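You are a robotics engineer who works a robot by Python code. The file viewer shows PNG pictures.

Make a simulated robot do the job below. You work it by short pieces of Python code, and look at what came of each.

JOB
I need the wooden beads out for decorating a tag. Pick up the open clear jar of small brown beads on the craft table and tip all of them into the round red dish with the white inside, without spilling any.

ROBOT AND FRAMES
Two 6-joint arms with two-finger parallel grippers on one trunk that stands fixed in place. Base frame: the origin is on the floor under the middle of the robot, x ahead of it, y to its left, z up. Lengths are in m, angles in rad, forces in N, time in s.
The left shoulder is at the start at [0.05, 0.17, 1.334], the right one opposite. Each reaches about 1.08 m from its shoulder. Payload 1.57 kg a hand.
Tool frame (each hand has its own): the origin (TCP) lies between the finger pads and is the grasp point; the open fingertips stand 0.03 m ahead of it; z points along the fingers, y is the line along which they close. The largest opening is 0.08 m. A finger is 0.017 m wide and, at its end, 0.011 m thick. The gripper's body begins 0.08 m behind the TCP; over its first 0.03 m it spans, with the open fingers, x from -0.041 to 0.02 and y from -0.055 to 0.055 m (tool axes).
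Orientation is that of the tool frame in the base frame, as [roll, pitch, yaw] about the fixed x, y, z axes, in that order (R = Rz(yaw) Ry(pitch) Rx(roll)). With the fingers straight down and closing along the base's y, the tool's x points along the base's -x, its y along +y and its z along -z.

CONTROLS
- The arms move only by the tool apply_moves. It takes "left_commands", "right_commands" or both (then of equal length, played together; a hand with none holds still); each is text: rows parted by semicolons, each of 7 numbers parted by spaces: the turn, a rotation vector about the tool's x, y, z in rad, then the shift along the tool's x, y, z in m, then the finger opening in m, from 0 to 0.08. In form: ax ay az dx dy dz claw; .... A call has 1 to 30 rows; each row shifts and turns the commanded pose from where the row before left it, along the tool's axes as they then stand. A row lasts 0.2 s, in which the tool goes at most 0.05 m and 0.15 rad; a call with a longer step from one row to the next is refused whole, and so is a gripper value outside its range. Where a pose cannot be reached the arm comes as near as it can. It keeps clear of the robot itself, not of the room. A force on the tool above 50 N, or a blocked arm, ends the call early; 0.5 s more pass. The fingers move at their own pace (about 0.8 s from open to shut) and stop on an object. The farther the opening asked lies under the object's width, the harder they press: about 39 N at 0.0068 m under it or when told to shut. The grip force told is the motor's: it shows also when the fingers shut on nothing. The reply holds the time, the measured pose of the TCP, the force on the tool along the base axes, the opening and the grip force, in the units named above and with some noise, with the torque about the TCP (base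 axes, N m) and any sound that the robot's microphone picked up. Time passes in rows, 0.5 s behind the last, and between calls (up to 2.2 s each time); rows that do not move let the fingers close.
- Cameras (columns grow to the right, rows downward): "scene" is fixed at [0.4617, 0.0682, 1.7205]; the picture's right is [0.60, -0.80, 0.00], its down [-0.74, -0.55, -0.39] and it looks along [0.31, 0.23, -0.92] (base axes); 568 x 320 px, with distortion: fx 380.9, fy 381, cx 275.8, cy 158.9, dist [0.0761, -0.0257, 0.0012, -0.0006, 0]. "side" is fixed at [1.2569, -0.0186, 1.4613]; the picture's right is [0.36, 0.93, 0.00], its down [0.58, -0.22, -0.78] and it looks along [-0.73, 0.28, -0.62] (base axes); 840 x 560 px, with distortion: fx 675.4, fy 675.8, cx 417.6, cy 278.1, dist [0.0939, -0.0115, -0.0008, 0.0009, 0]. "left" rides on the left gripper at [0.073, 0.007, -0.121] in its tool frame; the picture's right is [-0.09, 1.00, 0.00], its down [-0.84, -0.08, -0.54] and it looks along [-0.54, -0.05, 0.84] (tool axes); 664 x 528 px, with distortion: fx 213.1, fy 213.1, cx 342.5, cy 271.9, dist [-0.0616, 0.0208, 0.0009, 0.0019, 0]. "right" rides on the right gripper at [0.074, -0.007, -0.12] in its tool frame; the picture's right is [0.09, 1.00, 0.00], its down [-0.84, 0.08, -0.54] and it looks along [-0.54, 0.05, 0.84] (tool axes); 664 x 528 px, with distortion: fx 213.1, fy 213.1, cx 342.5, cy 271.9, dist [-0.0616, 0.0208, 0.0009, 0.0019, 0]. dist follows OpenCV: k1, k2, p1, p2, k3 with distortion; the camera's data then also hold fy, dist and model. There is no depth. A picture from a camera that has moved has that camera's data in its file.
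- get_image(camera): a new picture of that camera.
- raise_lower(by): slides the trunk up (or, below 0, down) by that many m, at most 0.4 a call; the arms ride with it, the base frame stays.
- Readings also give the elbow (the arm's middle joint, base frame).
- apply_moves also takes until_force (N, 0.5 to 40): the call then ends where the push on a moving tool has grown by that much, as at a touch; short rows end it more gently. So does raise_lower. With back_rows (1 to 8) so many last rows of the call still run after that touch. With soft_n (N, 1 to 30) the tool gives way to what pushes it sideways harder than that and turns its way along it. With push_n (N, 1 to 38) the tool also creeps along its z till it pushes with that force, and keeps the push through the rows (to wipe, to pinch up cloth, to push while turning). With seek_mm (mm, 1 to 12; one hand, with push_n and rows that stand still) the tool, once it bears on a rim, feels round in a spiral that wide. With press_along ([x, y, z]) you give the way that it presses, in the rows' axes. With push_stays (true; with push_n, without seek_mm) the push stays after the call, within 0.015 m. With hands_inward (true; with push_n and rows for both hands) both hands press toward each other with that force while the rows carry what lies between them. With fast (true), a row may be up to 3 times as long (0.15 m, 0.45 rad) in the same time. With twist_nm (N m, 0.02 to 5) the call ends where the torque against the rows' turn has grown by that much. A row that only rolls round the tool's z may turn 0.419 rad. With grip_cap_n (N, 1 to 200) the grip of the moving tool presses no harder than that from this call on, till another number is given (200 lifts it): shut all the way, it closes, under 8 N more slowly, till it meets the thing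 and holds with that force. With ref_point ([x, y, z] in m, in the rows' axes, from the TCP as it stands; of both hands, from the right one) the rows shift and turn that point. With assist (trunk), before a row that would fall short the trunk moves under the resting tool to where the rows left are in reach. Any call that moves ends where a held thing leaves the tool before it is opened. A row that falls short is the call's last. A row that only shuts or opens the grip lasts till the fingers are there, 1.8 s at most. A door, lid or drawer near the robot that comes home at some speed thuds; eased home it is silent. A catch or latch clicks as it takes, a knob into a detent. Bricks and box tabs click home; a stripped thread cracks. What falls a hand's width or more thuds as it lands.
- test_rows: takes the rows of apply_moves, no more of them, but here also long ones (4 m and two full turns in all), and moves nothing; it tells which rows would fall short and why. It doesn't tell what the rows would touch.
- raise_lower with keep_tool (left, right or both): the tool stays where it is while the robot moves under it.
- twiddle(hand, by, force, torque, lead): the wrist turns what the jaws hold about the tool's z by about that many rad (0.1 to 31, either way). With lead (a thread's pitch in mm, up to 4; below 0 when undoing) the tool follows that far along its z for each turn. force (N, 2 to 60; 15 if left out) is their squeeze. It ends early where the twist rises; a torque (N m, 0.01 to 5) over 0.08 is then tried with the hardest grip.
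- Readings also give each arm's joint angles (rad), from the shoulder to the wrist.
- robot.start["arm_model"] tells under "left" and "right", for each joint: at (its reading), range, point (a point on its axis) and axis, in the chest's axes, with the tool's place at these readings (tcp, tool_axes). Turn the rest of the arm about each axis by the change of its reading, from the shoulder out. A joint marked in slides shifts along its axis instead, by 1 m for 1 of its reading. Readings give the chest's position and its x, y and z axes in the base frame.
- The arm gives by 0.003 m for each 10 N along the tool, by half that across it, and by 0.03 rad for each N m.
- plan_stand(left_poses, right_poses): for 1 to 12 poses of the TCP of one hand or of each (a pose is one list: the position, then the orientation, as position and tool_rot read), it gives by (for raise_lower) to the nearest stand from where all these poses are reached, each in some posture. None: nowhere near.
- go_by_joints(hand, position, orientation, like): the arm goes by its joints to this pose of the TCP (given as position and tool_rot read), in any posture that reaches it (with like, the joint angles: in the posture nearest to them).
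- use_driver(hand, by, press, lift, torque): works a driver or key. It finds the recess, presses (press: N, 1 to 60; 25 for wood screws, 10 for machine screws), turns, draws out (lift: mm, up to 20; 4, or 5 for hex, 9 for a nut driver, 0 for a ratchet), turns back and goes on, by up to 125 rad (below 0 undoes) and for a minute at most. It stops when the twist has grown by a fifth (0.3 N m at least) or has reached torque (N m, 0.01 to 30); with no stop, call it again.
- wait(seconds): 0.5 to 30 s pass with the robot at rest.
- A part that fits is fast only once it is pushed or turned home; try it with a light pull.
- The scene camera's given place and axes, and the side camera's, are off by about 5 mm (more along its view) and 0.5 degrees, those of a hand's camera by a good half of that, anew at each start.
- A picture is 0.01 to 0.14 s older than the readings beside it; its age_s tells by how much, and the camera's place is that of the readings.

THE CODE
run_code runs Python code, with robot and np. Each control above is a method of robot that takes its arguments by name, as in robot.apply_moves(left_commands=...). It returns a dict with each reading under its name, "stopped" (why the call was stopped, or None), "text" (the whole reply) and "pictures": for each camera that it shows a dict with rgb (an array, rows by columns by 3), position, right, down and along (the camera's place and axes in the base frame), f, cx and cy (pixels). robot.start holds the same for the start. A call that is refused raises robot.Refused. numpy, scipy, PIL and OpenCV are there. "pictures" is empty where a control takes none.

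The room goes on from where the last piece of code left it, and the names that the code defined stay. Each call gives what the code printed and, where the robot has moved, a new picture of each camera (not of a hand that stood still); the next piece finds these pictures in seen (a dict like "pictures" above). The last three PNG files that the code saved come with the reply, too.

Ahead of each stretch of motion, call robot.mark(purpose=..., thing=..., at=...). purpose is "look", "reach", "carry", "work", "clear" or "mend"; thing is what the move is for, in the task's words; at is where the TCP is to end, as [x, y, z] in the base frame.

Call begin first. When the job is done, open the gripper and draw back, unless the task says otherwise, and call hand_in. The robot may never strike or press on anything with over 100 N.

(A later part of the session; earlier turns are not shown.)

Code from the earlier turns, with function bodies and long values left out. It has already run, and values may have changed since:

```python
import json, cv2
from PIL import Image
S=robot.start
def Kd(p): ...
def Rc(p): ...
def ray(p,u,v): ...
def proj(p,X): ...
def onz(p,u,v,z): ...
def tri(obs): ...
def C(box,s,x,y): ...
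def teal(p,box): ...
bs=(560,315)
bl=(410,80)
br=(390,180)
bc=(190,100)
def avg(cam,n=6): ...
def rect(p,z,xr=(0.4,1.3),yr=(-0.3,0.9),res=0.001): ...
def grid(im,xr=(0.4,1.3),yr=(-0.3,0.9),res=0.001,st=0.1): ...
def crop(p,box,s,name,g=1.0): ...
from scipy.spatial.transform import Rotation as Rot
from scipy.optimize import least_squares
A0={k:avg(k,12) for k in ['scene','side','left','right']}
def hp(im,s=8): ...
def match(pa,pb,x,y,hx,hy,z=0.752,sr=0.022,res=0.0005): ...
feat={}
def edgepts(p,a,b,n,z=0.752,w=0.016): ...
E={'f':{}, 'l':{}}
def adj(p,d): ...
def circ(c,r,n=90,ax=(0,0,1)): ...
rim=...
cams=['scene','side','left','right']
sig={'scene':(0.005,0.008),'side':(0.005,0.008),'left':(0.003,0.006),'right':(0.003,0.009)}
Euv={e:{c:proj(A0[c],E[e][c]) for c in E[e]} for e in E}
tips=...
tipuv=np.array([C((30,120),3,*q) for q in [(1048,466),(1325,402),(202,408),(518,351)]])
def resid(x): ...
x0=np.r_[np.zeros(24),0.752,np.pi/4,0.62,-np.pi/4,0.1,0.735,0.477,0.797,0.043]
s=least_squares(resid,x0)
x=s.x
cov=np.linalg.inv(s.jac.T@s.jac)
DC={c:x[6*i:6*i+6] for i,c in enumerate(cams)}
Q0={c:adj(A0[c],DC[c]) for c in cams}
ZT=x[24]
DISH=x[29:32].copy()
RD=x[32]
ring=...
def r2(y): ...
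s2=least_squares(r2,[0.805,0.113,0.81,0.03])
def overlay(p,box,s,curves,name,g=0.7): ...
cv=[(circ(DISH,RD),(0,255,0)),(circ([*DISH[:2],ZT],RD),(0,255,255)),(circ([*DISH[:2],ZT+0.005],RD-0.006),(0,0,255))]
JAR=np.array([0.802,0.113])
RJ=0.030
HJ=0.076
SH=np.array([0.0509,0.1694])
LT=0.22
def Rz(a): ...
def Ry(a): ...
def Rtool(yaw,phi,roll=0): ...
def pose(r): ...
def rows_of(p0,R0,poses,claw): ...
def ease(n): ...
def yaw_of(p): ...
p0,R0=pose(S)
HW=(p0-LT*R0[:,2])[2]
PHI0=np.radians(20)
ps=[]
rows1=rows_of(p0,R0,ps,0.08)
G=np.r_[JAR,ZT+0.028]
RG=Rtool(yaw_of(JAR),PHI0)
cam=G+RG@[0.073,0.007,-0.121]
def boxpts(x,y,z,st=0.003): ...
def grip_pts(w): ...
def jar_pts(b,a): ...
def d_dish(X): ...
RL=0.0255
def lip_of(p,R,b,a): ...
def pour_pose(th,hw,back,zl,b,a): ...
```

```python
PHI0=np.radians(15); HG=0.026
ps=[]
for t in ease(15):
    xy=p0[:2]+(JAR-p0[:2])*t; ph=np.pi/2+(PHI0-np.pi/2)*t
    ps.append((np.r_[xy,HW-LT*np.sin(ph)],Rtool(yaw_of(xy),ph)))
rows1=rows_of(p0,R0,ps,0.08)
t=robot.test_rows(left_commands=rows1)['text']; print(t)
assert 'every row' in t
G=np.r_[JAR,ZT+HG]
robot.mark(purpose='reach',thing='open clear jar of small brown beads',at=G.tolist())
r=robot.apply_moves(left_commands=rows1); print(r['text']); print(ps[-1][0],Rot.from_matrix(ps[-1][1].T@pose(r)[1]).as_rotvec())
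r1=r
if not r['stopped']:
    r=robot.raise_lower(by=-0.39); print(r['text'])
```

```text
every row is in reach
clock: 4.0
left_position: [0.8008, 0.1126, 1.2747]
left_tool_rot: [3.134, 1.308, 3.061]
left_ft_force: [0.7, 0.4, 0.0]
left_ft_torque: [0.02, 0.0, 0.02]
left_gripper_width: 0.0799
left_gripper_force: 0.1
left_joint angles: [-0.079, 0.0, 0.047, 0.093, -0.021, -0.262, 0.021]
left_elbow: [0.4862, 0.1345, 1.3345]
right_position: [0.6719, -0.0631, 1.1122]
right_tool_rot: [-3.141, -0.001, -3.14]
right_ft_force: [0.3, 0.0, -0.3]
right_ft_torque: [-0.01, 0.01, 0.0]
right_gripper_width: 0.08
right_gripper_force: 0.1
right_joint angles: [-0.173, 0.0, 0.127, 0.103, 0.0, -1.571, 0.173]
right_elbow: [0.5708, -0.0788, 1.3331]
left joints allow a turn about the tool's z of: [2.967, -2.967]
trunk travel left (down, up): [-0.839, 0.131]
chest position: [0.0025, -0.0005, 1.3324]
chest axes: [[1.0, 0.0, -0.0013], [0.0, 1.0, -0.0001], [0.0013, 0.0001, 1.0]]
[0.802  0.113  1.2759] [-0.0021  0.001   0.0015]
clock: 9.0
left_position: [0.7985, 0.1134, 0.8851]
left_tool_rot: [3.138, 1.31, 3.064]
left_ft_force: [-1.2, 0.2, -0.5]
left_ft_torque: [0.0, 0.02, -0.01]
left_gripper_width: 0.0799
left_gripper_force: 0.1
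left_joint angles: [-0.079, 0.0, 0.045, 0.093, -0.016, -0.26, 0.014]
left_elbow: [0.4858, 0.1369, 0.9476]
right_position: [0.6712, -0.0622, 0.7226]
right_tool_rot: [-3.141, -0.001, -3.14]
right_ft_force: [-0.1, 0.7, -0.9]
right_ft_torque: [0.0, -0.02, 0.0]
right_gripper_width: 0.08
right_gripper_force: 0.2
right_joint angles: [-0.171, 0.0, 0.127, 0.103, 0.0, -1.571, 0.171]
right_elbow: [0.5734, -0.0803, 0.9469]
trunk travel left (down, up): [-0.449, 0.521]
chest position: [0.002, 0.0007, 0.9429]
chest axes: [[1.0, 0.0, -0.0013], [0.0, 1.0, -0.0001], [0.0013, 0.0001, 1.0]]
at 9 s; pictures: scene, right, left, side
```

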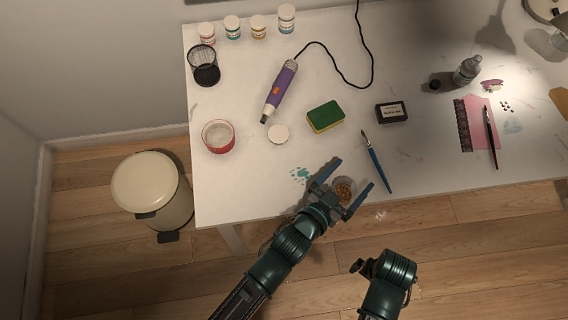

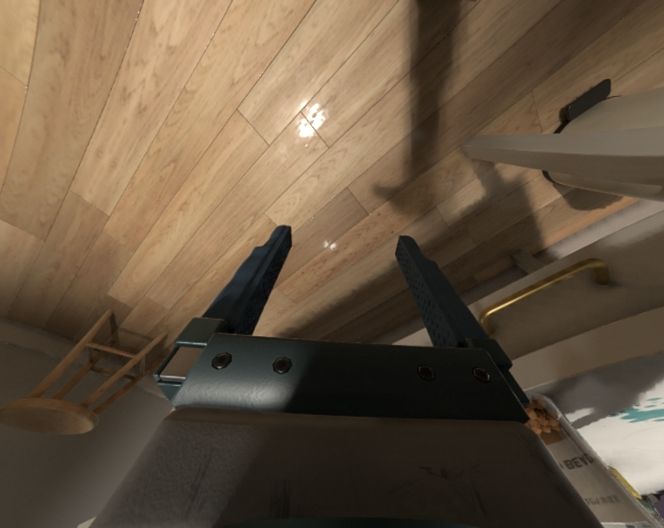

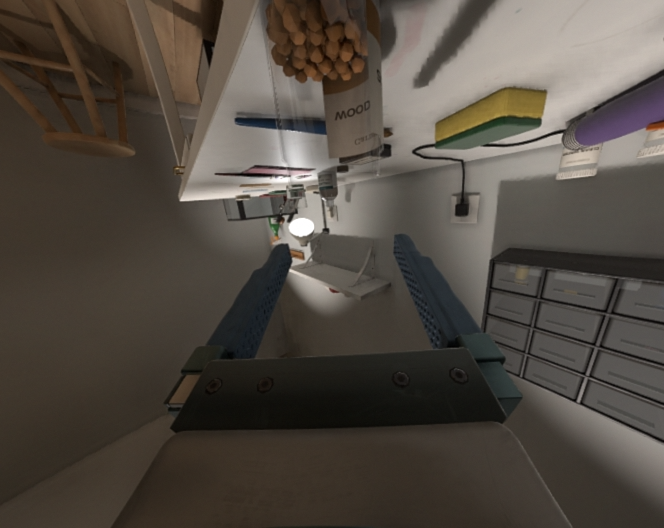

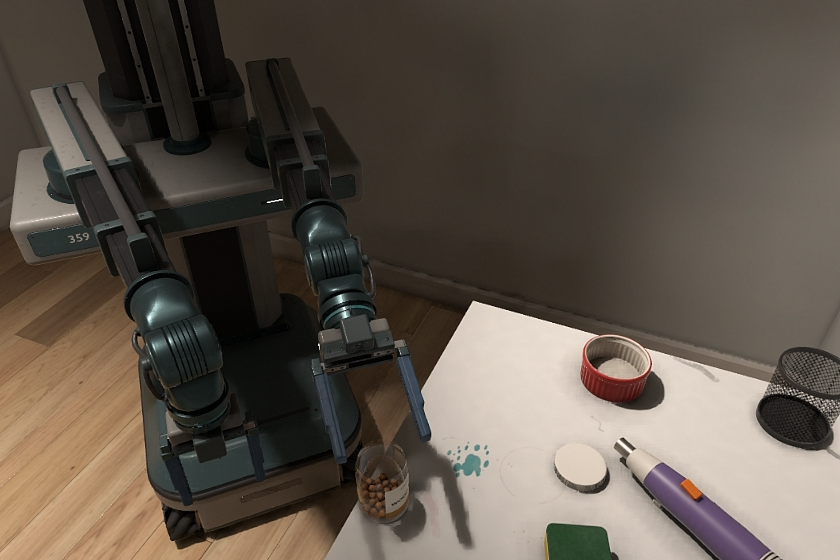

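```python
A1={k:avg(k,8) for k in ['scene','side','left','right']}
rA1=r
a=crop(A1['left'],(240,0,420,200),5,None,0.6); Image.fromarray(a[::-1,::-1]).save('a.png')
cv=[(circ([*JAR,ZT],RJ),(0,255,0)),(circ([*JAR,ZT+0.064],RJ),(255,0,0)),(circ([*JAR,ZT+HJ],RJ-0.002),(0,255,255))]
a=overlay(A1['left'],(240,0,420,200),5,cv,None,0.6); Image.fromarray(a[::-1,::-1]).save('b.png')
p,R=pose(r)
def fing(p,R,w):
    L=[]
    for s in (1,-1):
        for xx in (-.0085,.0085):
            L.append(np.c_[np.full(30,xx),np.full(30,s*w/2),np.linspace(-.08,.03,30)])
        L.append(boxpts((-.0085,.0085),(w/2,w/2+.011),(.03,.03),0.003)*[1,s,1])
    return p+np.vstack(L)@R.T
Q1={c:adj(A1[c],DC[c]) for c in ['scene','side']}
overlay(Q1['side'],(290,310,470,540),5,cv+[(fing(p,R,0.08),(255,255,0))],'c.png',0.6);
```

```text
at 9 s; pictures: a.png, b.png, c.png
```

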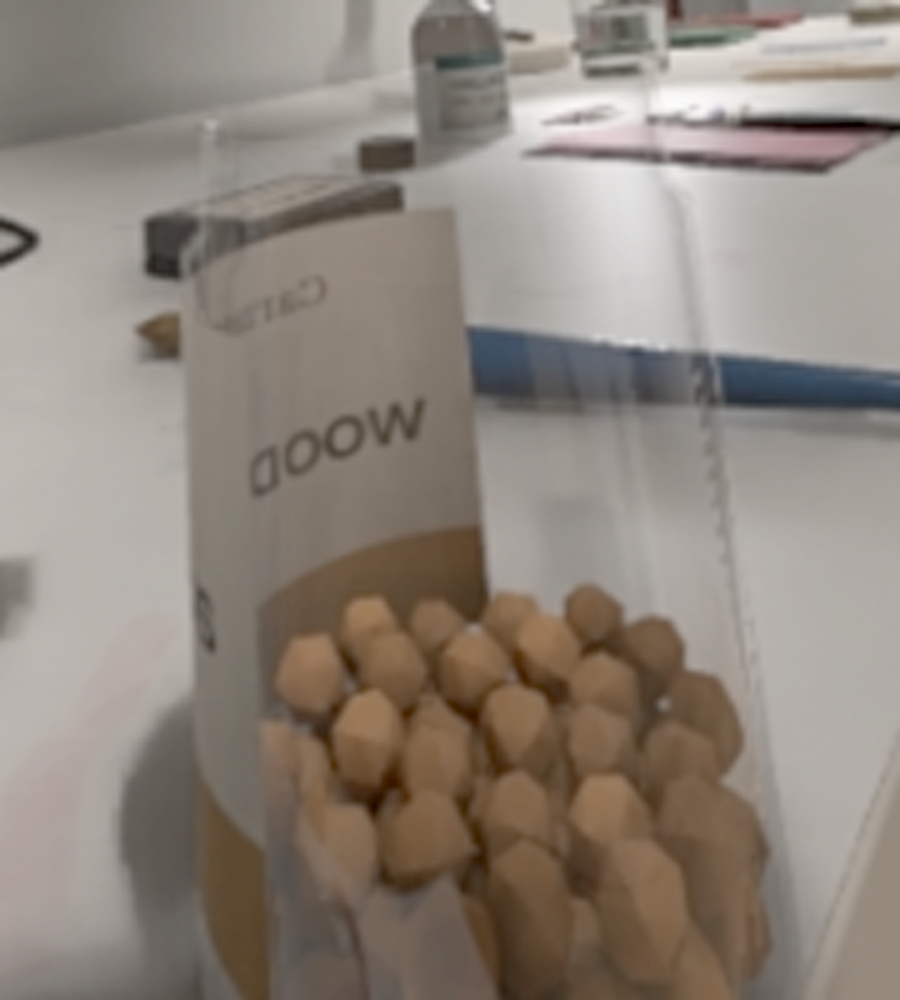

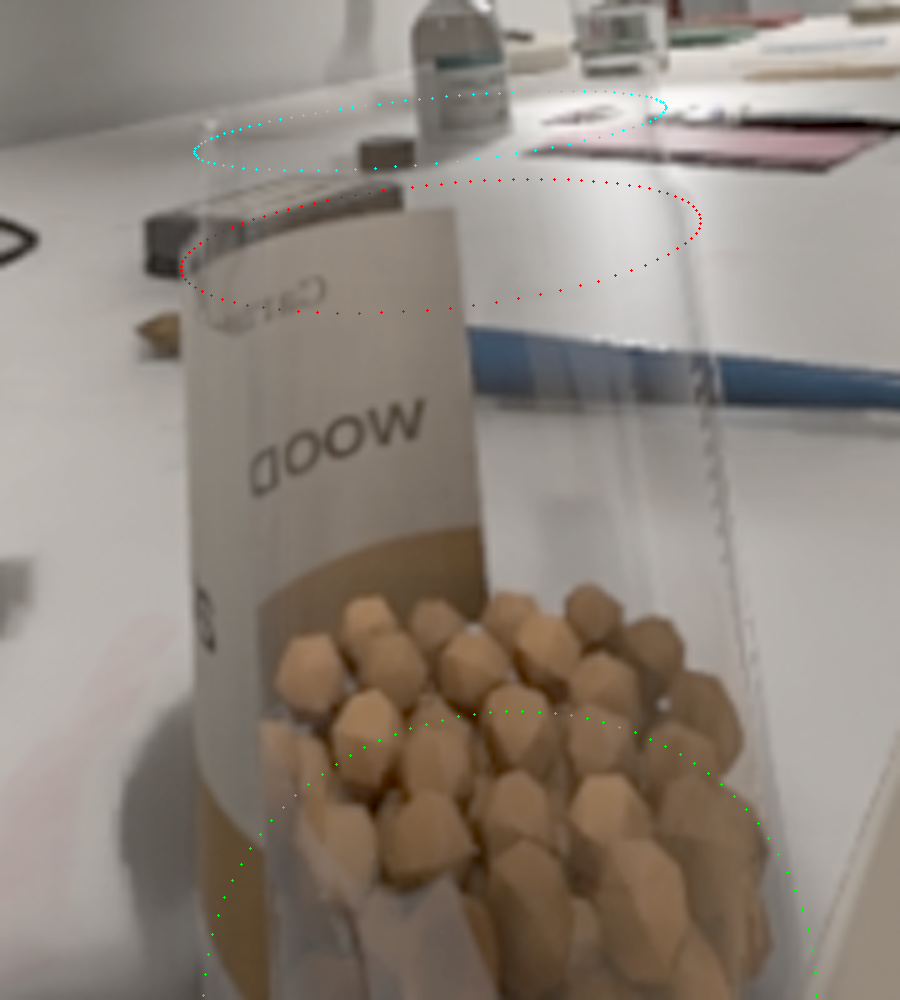

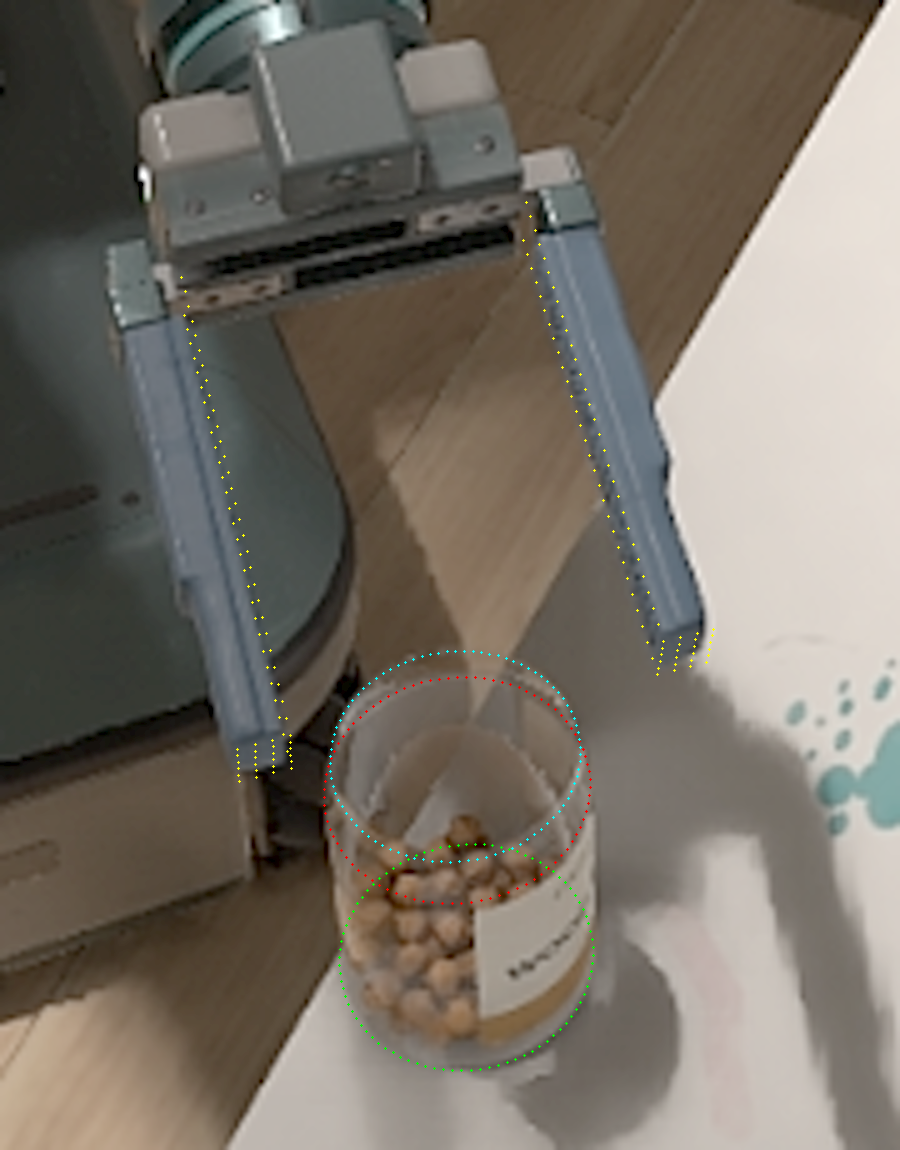

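```python
xr=(0.74,1.04);yr=(0.0,0.3);res=0.0006
ims=[grid(rect(q,ZT,xr,yr,res),xr,yr,res,0.05) for q in [A1['left'],Q1['scene'],Q1['side'],Q0['left']]]
im=np.vstack([np.hstack(ims[:2]),np.hstack(ims[2:])]); Image.fromarray((255*(im/255.)**0.7).astype(np.uint8)).save('a.png')
# label corner seen by both
print(tri([(A1['left'],*C((240,0),5,900-455,1000-209)),(Q1['side'],*C((290,310),5,476,908))]))
```

```text
(array([0.8308, 0.1072, 0.8128]), [array([ 0.4, -0. ]), array([-0.2,  0.1])])
at 9 s; pictures: a.png
```

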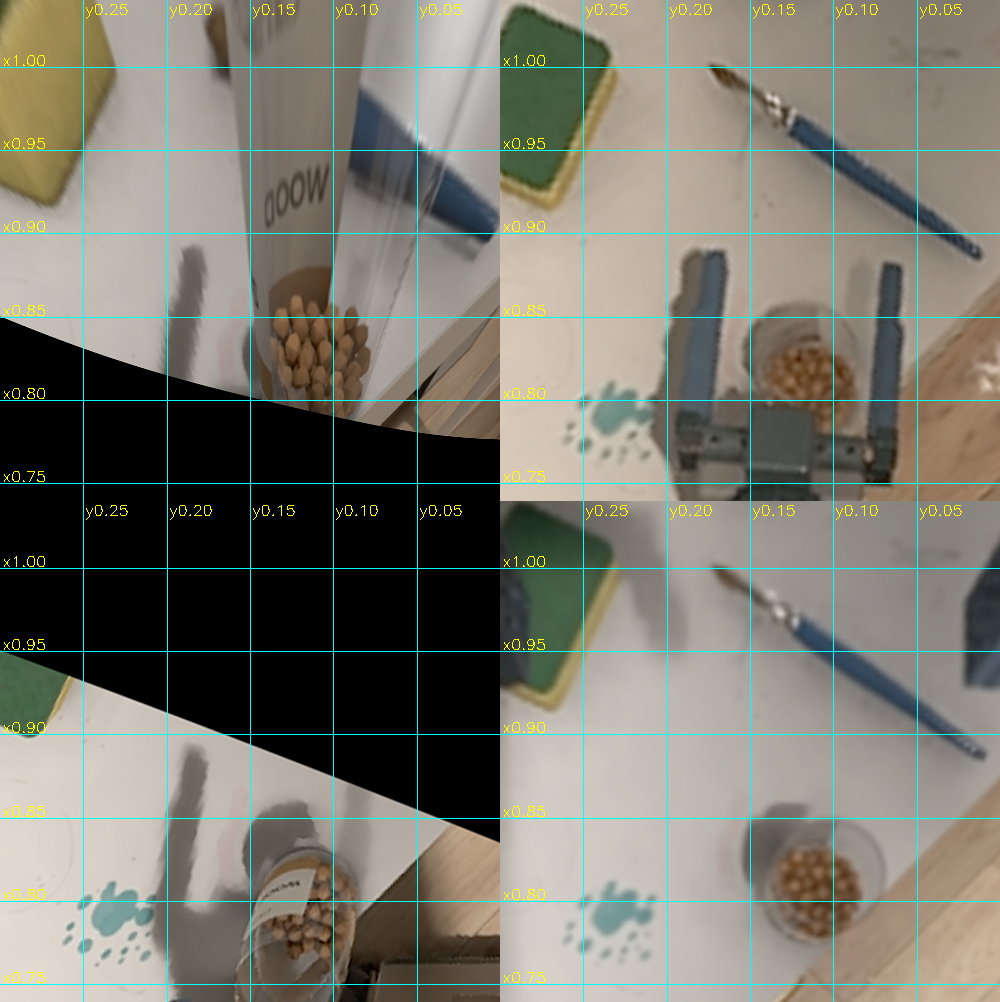

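```python
robot.mark(purpose='reach',thing='open clear jar of small brown beads',at=[0.799,0.113,0.778])
r=robot.raise_lower(by=-0.107); print(r['text'])
```

```text
clock: 10.8
left_position: [0.7985, 0.1127, 0.7788]
left_tool_rot: [3.137, 1.312, 3.061]
left_ft_force: [0.5, -0.4, -0.6]
left_ft_torque: [-0.02, -0.02, -0.02]
left_gripper_width: 0.0799
left_gripper_force: 0.0
left_joint angles: [-0.079, 0.0, 0.045, 0.093, -0.017, -0.258, 0.017]
left_elbow: [0.4856, 0.1367, 0.8373]
right_position: [0.672, -0.0618, 0.6144]
right_tool_rot: [-3.141, -0.001, -3.14]
right_ft_force: [0.1, 0.4, 0.4]
right_ft_torque: [0.02, 0.0, -0.01]
right_gripper_width: 0.08
right_gripper_force: 0.0
right_joint angles: [-0.173, 0.0, 0.127, 0.103, 0.0, -1.571, 0.173]
right_elbow: [0.5724, -0.0809, 0.8372]
trunk travel left (down, up): [-0.342, 0.628]
chest position: [0.0015, 0.0006, 0.8365]
chest axes: [[1.0, 0.0, -0.0013], [0.0, 1.0, -0.0001], [0.0013, 0.0001, 1.0]]
at 11 s; pictures: scene, right, left, side
```

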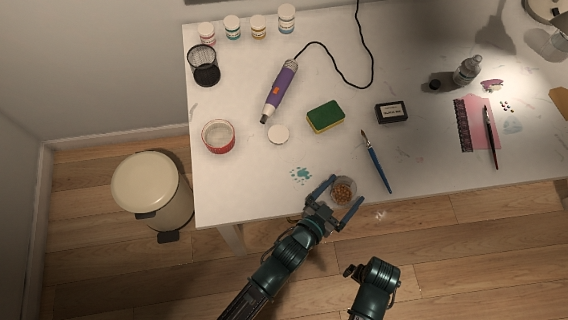

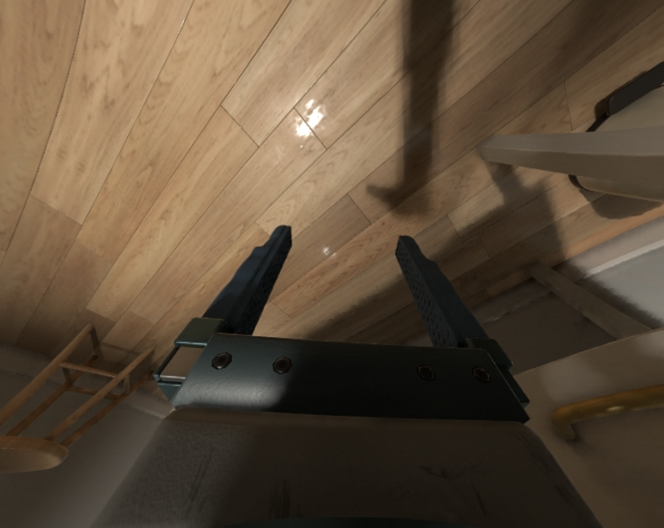

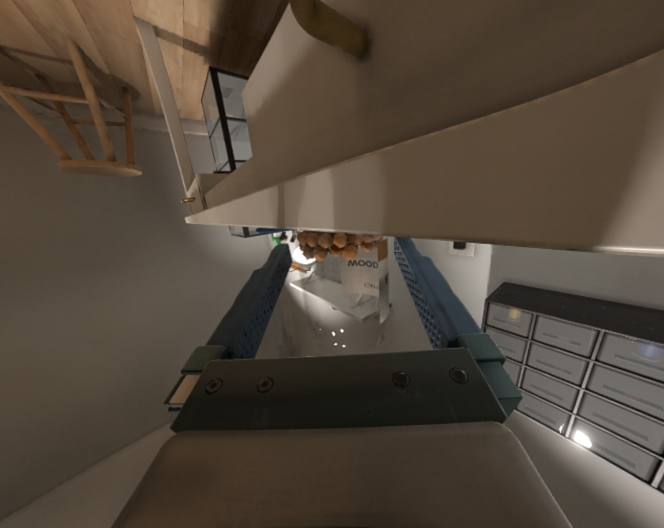

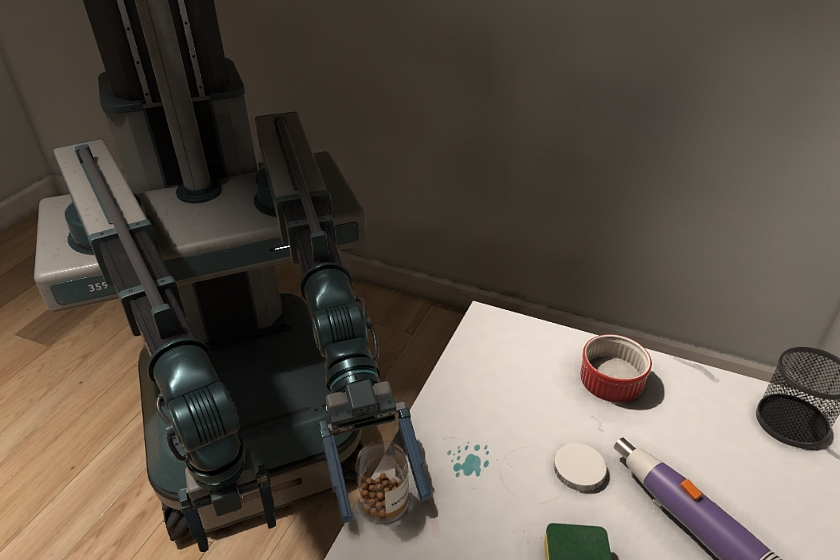

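```python
robot.mark(purpose='reach',thing='open clear jar of small brown beads',at=[0.799,0.113,0.778])
r=robot.apply_moves(left_commands="0 0 0 0 0 0 0.0",grip_cap_n=20); print(r['text'])
rG=r
A2={k:avg(k,6) for k in ['side','left']}
p,R=pose(r)
cv=[(circ([*JAR,ZT],RJ),(0,255,0)),(circ([*JAR,ZT+0.066],RJ),(255,0,0)),(circ([*JAR,ZT+0.079],RJ-0.003),(0,255,255))]
a=overlay(A2['left'],(250,210,440,370),6,cv,None,0.6); Image.fromarray(a[::-1,::-1]).save('a.png')
overlay(adj(A2['side'],DC['side']),(310,390,450,540),7,cv,'b.png',0.6);
```

```text
clock: 12.7
left_position: [0.7997, 0.1124, 0.779]
left_tool_rot: [-3.141, 1.312, 3.066]
left_ft_force: [-0.8, 0.6, -0.5]
left_mean force: [0.13, 0.01, -0.13]
left_ft_torque: [-0.01, 0.02, 0.02]
left_gripper_width: 0.0568
left_gripper_force: 18.7
left_joint angles: [-0.079, 0.0, 0.047, 0.093, -0.014, -0.258, 0.014]
left_elbow: [0.483, 0.1362, 0.8376]
right_position: [0.6721, -0.0618, 0.6143]
right_tool_rot: [-3.141, -0.001, -3.14]
right_ft_force: [-0.1, -0.3, 0.6]
right_mean force: [-0.11, -0.01, 0.08]
right_ft_torque: [0.02, -0.01, 0.01]
right_gripper_width: 0.08
right_gripper_force: 0.1
right_joint angles: [-0.173, 0.0, 0.127, 0.103, 0.0, -1.571, 0.173]
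right_elbow: [0.5724, -0.0809, 0.8372]
left joints allow a turn about the tool's z of: [2.967, -2.967]
trunk travel left (down, up): [-0.342, 0.628]
chest position: [0.0015, 0.0006, 0.8365]
chest axes: [[1.0, 0.0, -0.0014], [0.0, 1.0, -0.0001], [0.0014, 0.0001, 1.0]]
at 13 s; pictures: scene, left, side, a.png, b.png
```

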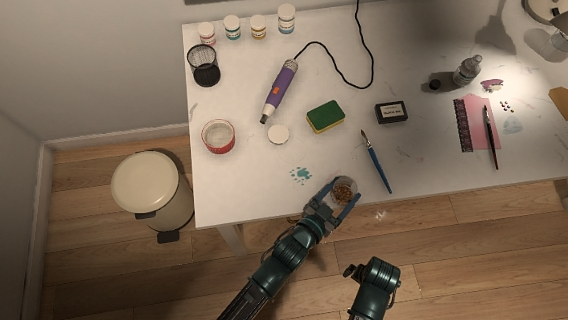

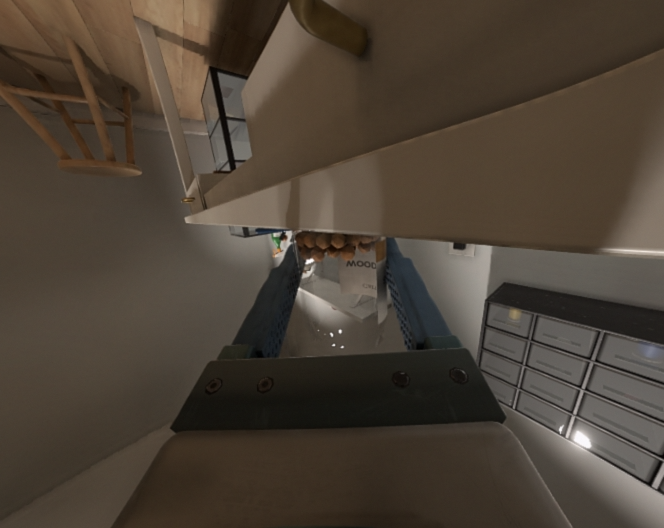

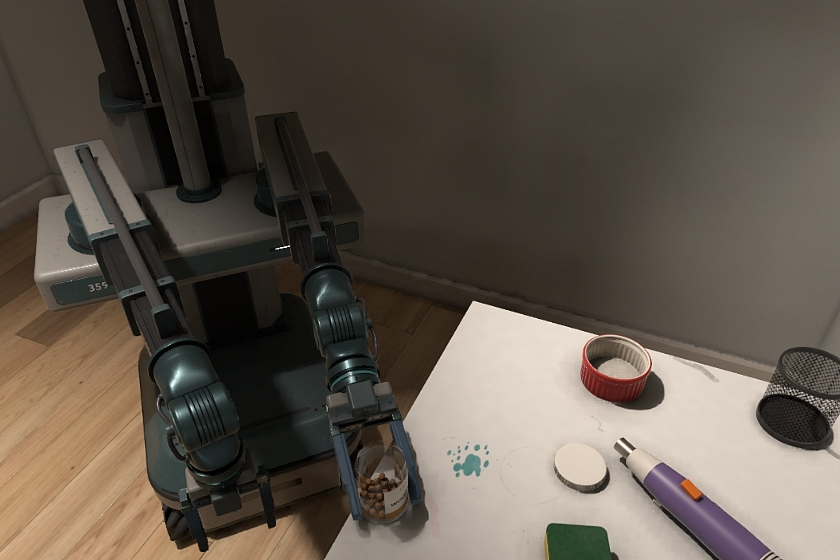

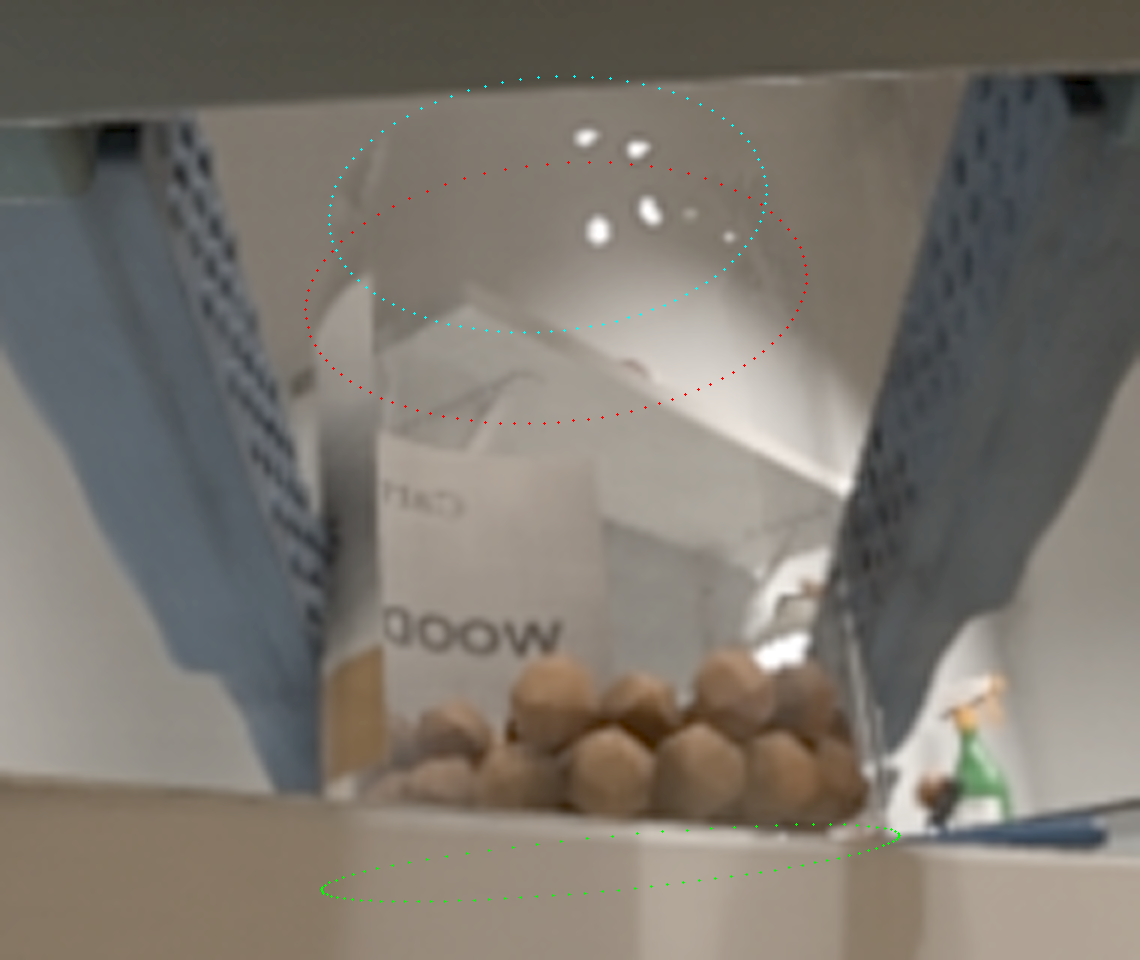

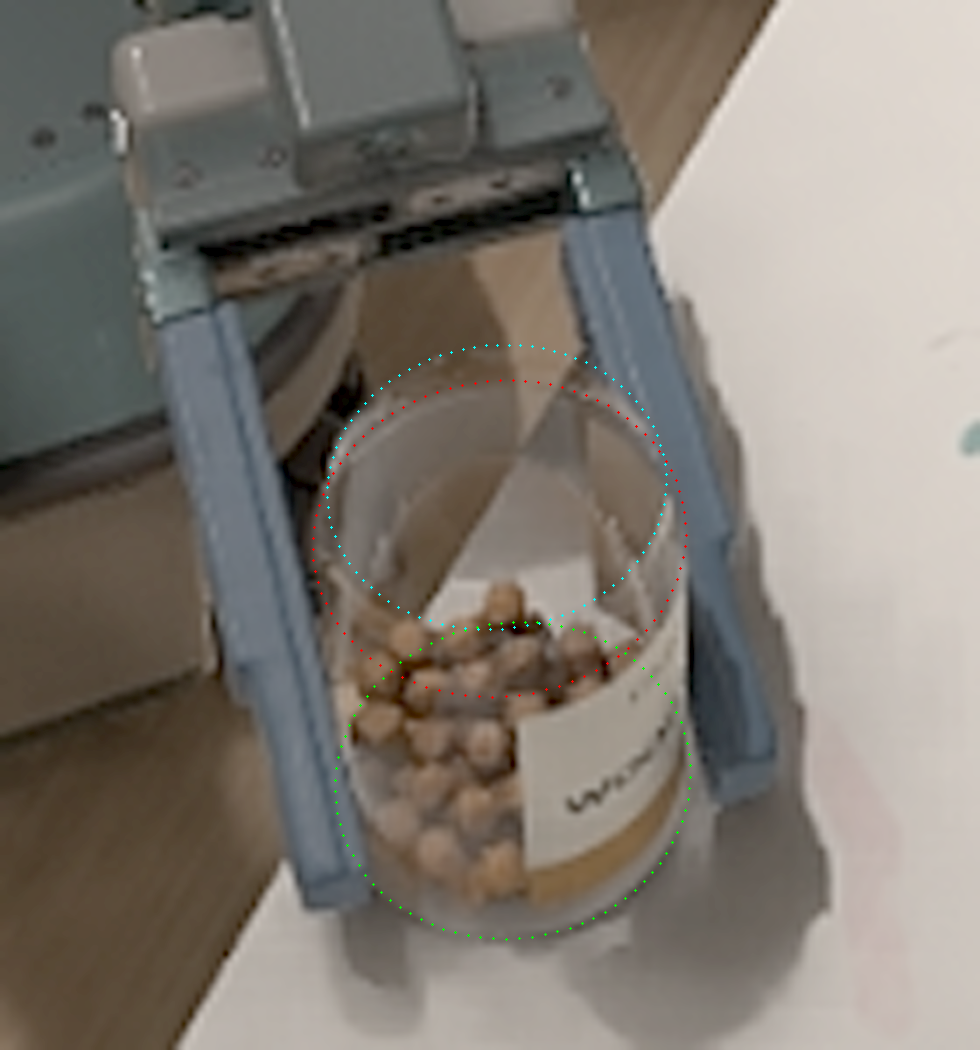

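```python
pG,RG=pose(rG); HJ=0.079; RL=0.025
a_t=RG.T@[0,0,1.]; b_t=RG.T@(np.r_[JAR,ZT]-pG); b_t[1]=0; a_t[1]=0; a_t/=np.linalg.norm(a_t); print(a_t,b_t)
robot.mark(purpose='carry',thing='open clear jar of small brown beads',at=[0.80,0.113,0.839])
r=robot.raise_lower(by=0.06)
def show(r): print({k:v for k,v in r.items() if k not in('text','pictures') and not k.startswith('right') and 'axes' not in k})
show(r)
p,R=pose(r); hw=(p-LT*R[:,2])[2]; print('hw',hw)
GP=grip_pts(0.058); JP=jar_pts(b_t,a_t)
for th,back in [(45,0.035),(55,0.028),(65,0.022),(70,0.02),(75,0.018),(80,0.017),(85,0.016),(90,0.016),(100,0.016),(110,0.015),(120,0.014),(130,0.013),(140,0.013),(148,0.013)]:
    for zl in np.arange(-0.015,0.08,0.001):
        p_,R_,v,e=pour_pose(np.radians(th),hw,back,zl,b_t,a_t)
        dj=d_dish(p_+JP@R_.T); dg=d_dish(p_+GP@R_.T)
        if min(dj,dg)>0.006: break
    A=R_@a_t
    print(th,'zl %.3f'%zl,p_,'phi %.1f roll %.0f az %.0f'%(np.degrees(v[2]),np.degrees(v[3]),np.degrees(np.arctan2(A[1],A[0]))),'dj %.3f dg %.3f'%(dj,dg),'low %.3f'%min((p_+GP@R_.T)[:,2].min(),(p_+JP@R_.T)[:,2].min()),'%.0e'%e)
def jarcv(p,R):
    b=p+R@b_t; a=R@a_t
    return [(circ(b,RJ,70,a),(0,255,0)),(circ(b+a*0.065,RJ,70,a),(255,0,0)),(circ(b+a*HJ,RJ-0.003,70,a),(0,255,255))]
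L3=avg('left',4)
a=overlay(L3,(250,190,440,370),5,jarcv(p,R),None,0.6); Image.fromarray(a[::-1,::-1]).save('a.png')
```

```text
[-0.9667  0.     -0.2559] [0.0254 0.     0.0091]
{'stopped': None, 'clock': 14.0, 'left_position': [0.7999, 0.1118, 0.8381], 'left_tool_rot': [3.141, 1.312, 3.067], 'left_ft_force': [0.4, -0.4, -0.5], 'left_ft_torque': [-0.01, -0.03, 0.02], 'left_gripper_width': 0.0568, 'left_gripper_force': 18.9, 'left_joint angles': [-0.079, 0.0, 0.047, 0.093, -0.012, -0.257, 0.012], 'left_elbow': [0.4905, 0.1324, 0.8972], 'trunk travel left (down, up)': [-0.402, 0.568], 'chest position': [0.0014, 0.0017, 0.8955]}
hw 0.8944017627202469
45 zl 0.026 [0.7556 0.3868 0.8062] phi 23.6 roll -47 az 105 dj 0.006 dg 0.009 low 0.761 2e-12
55 zl 0.026 [0.7639 0.3942 0.8159] phi 20.9 roll -58 az 111 dj 0.007 dg 0.008 low 0.769 2e-15
65 zl 0.023 [0.7678 0.4015 0.823 ] phi 18.9 roll -68 az 116 dj 0.006 dg 0.009 low 0.774 3e-09
70 zl 0.021 [0.7691 0.4047 0.826 ] phi 18.1 roll -73 az 118 dj 0.006 dg 0.010 low 0.777 3e-09
75 zl 0.019 [0.7699 0.4082 0.829 ] phi 17.3 roll -79 az 120 dj 0.006 dg 0.011 low 0.780 1e-09
80 zl 0.017 [0.7707 0.4111 0.832 ] phi 16.5 roll -84 az 121 dj 0.007 dg 0.012 low 0.783 6e-10
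85 zl 0.014 [0.771  0.4143 0.8338] phi 16.0 roll -89 az 123 dj 0.006 dg 0.013 low 0.786 3e-09
90 zl 0.011 [0.7715 0.417  0.8355] phi 15.5 roll -94 az 124 dj 0.006 dg 0.015 low 0.787 8e-09
100 zl 0.008 [0.7715 0.4233 0.8412] phi 14.0 roll -105 az 128 dj 0.007 dg 0.017 low 0.793 2e-15
110 zl 0.003 [0.7698 0.4318 0.8439] phi 13.3 roll -115 az 132 dj 0.006 dg 0.017 low 0.797 1e-14
120 zl -0.001 [0.7669 0.4411 0.8463] phi 12.6 roll -126 az 136 dj 0.007 dg 0.018 low 0.795 1e-13
130 zl -0.007 [0.7629 0.4517 0.8454] phi 12.9 roll -138 az 144 dj 0.006 dg 0.017 low 0.790 2e-12
140 zl -0.013 [0.7582 0.4626 0.8428] phi 13.6 roll -152 az 157 dj 0.007 dg 0.018 low 0.784 3e-10
148 zl -0.015 [0.7524 0.4721 0.8423] phi 13.7 roll -165 az 176 dj 0.009 dg 0.023 low 0.782 1e-11
at 14 s; pictures: scene, right, left, side, a.png
```

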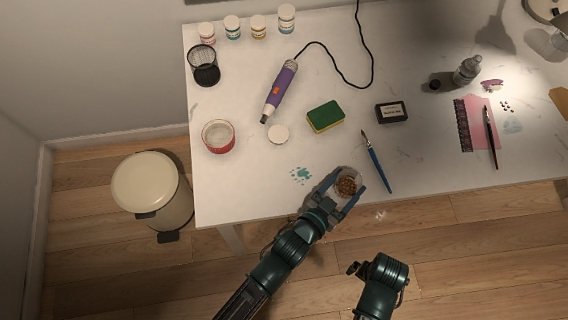

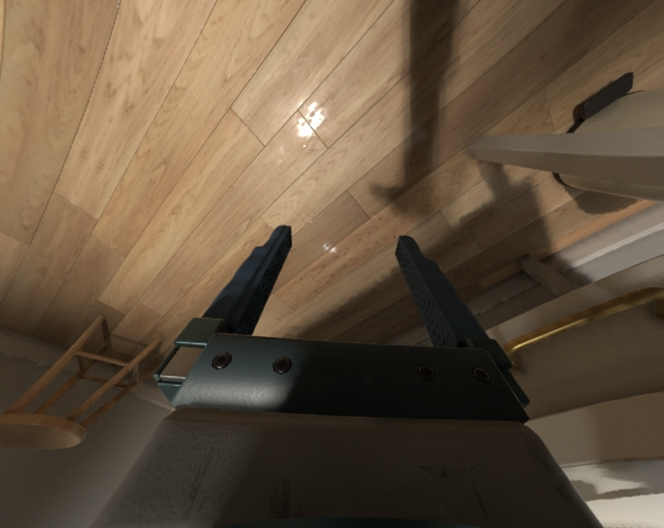

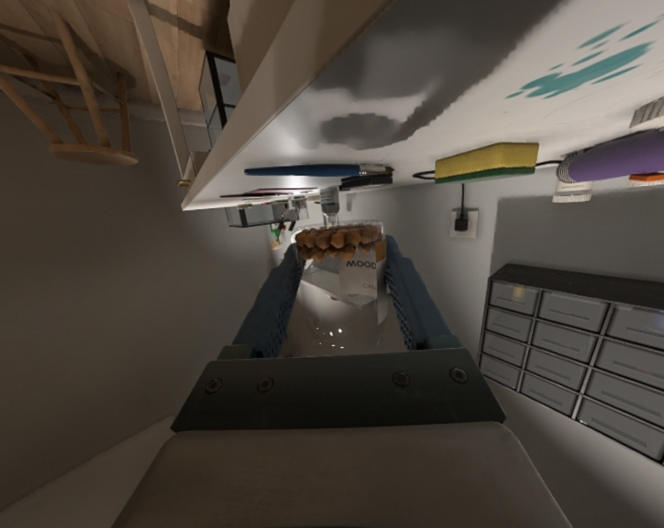

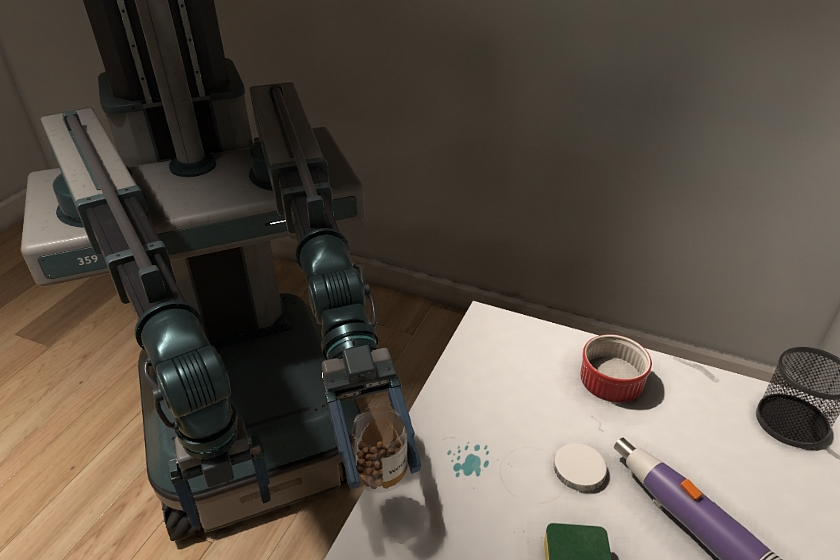

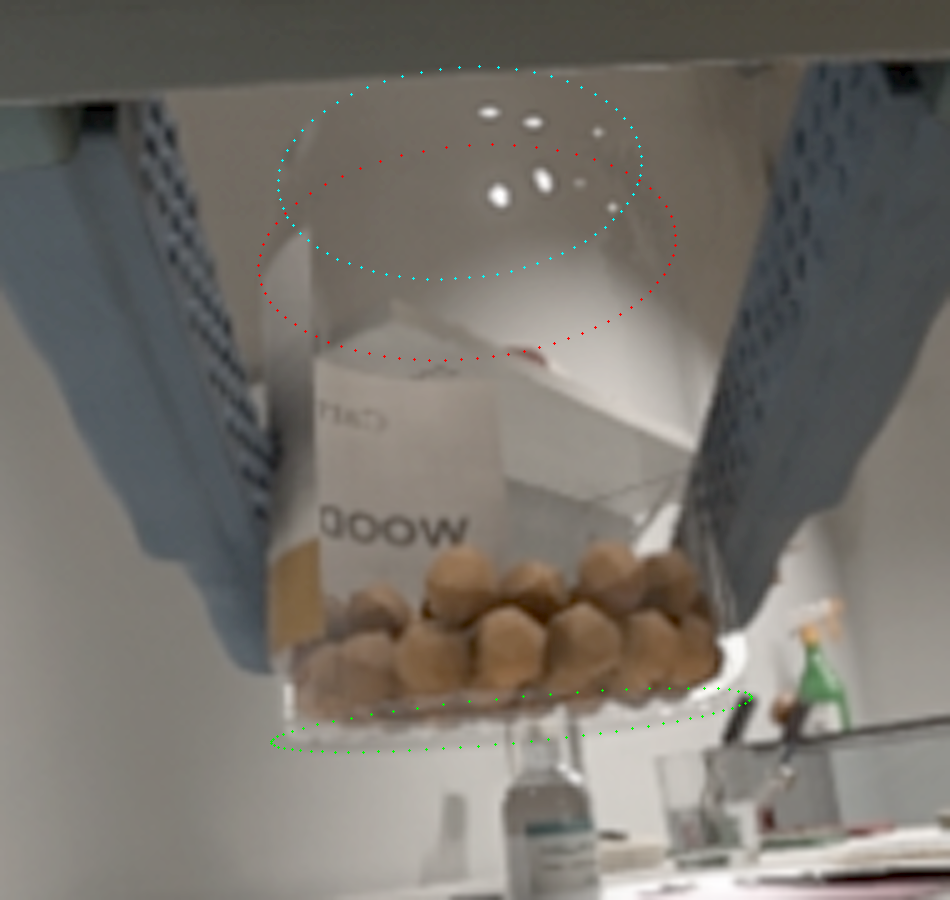

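```python
def mk(v,hw_=None): return np.r_[v[:2],(hw if hw_ is None else hw_)-LT*np.sin(v[2])],Rtool(yaw_of(v[:2]),v[2],v[3])
def v_of(p,R):
    ph=-np.arcsin(R[2,2]); M=Rtool(yaw_of(p),ph).T@R; return np.r_[p[:2],ph,np.arctan2(M[1,0],M[0,0])]
p,R=pose(r); v0=v_of(p,R); print(v0, Rot.from_matrix(mk(v0)[1].T@R).as_rotvec())
_,_,v1,e=pour_pose(np.radians(55),hw,0.028,0.040,b_t,a_t)
n=24; tt=np.arange(1,n+1)/n
e1=0.5-0.5*np.cos(np.pi*tt); e2=0.5-0.5*np.cos(np.pi*np.clip((tt-0.25)/0.75,0,1))
ps=[mk(v0+(v1-v0)*np.array([a,a,b,b])) for a,b in zip(e1,e2)]
print('clear',min(min(d_dish(q+JP@M.T),d_dish(q+GP@M.T)) for q,M in ps),'low',min(min((q+JP@M.T)[:,2].min(),(q+GP@M.T)[:,2].min()) for q,M in ps))
rows=rows_of(*mk(v0),ps,0.0)
t=robot.test_rows(left_commands=rows)['text']; print(t); assert 'every row' in t
robot.mark(purpose='carry',thing='open clear jar of small brown beads',at=ps[-1][0].tolist())
r=robot.apply_moves(left_commands=rows); show(r)
p,R=pose(r); print(p-ps[-1][0],Rot.from_matrix(ps[-1][1].T@R).as_rotvec())
dishcv=[(circ(DISH,RD),(255,255,0))]
def look(r,n=4,ov=True):
    p,R=pose(r); B={k:avg(k,n) for k in ['scene','side','left']}
    for k in ['scene','side']: B[k]=adj(B[k],DC[k])
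    cv=(jarcv(p,R)+dishcv) if ov else []
    overlay(B['side'],(535,290,675,420),8,cv,'a.png',0.65)
    overlay(B['scene'],(190,95,280,170),12,cv,'b.png',0.8)
    a=overlay(B['left'],(240,170,560,420),4,cv,None,0.6); Image.fromarray(np.rot90(a,-1)).save('c.png')
    return B
B1=look(r)
```

```text
[ 0.7999  0.1118  0.2588 -0.0006] [-0.0027 -0.     -0.    ]
clear 0.00723476292074358 low 0.7835594608194245
every row is in reach
{'stopped': None, 'clock': 19.6, 'left_position': [0.767, 0.3968, 0.8311], 'left_tool_rot': [-1.92, 0.545, -1.455], 'left_ft_force': [-0.6, -0.4, -0.1], 'left_ft_torque': [0.01, -0.02, 0.03], 'left_gripper_width': 0.0568, 'left_gripper_force': 18.5, 'left_joint angles': [0.307, 0.0, 0.049, 0.091, 0.012, -0.295, 0.984], 'left_elbow': [0.471, 0.3065, 0.8953], "left joints allow a turn about the tool's z of": [4.014, -1.92], 'trunk travel left (down, up)': [-0.402, 0.568], 'chest position': [0.0013, 0.002, 0.8955]}
[-0.0004  0.0012  0.0013] [0.0029 0.0021 0.0043]
at 20 s; pictures: scene, left, side, a.png, b.png, c.png
```

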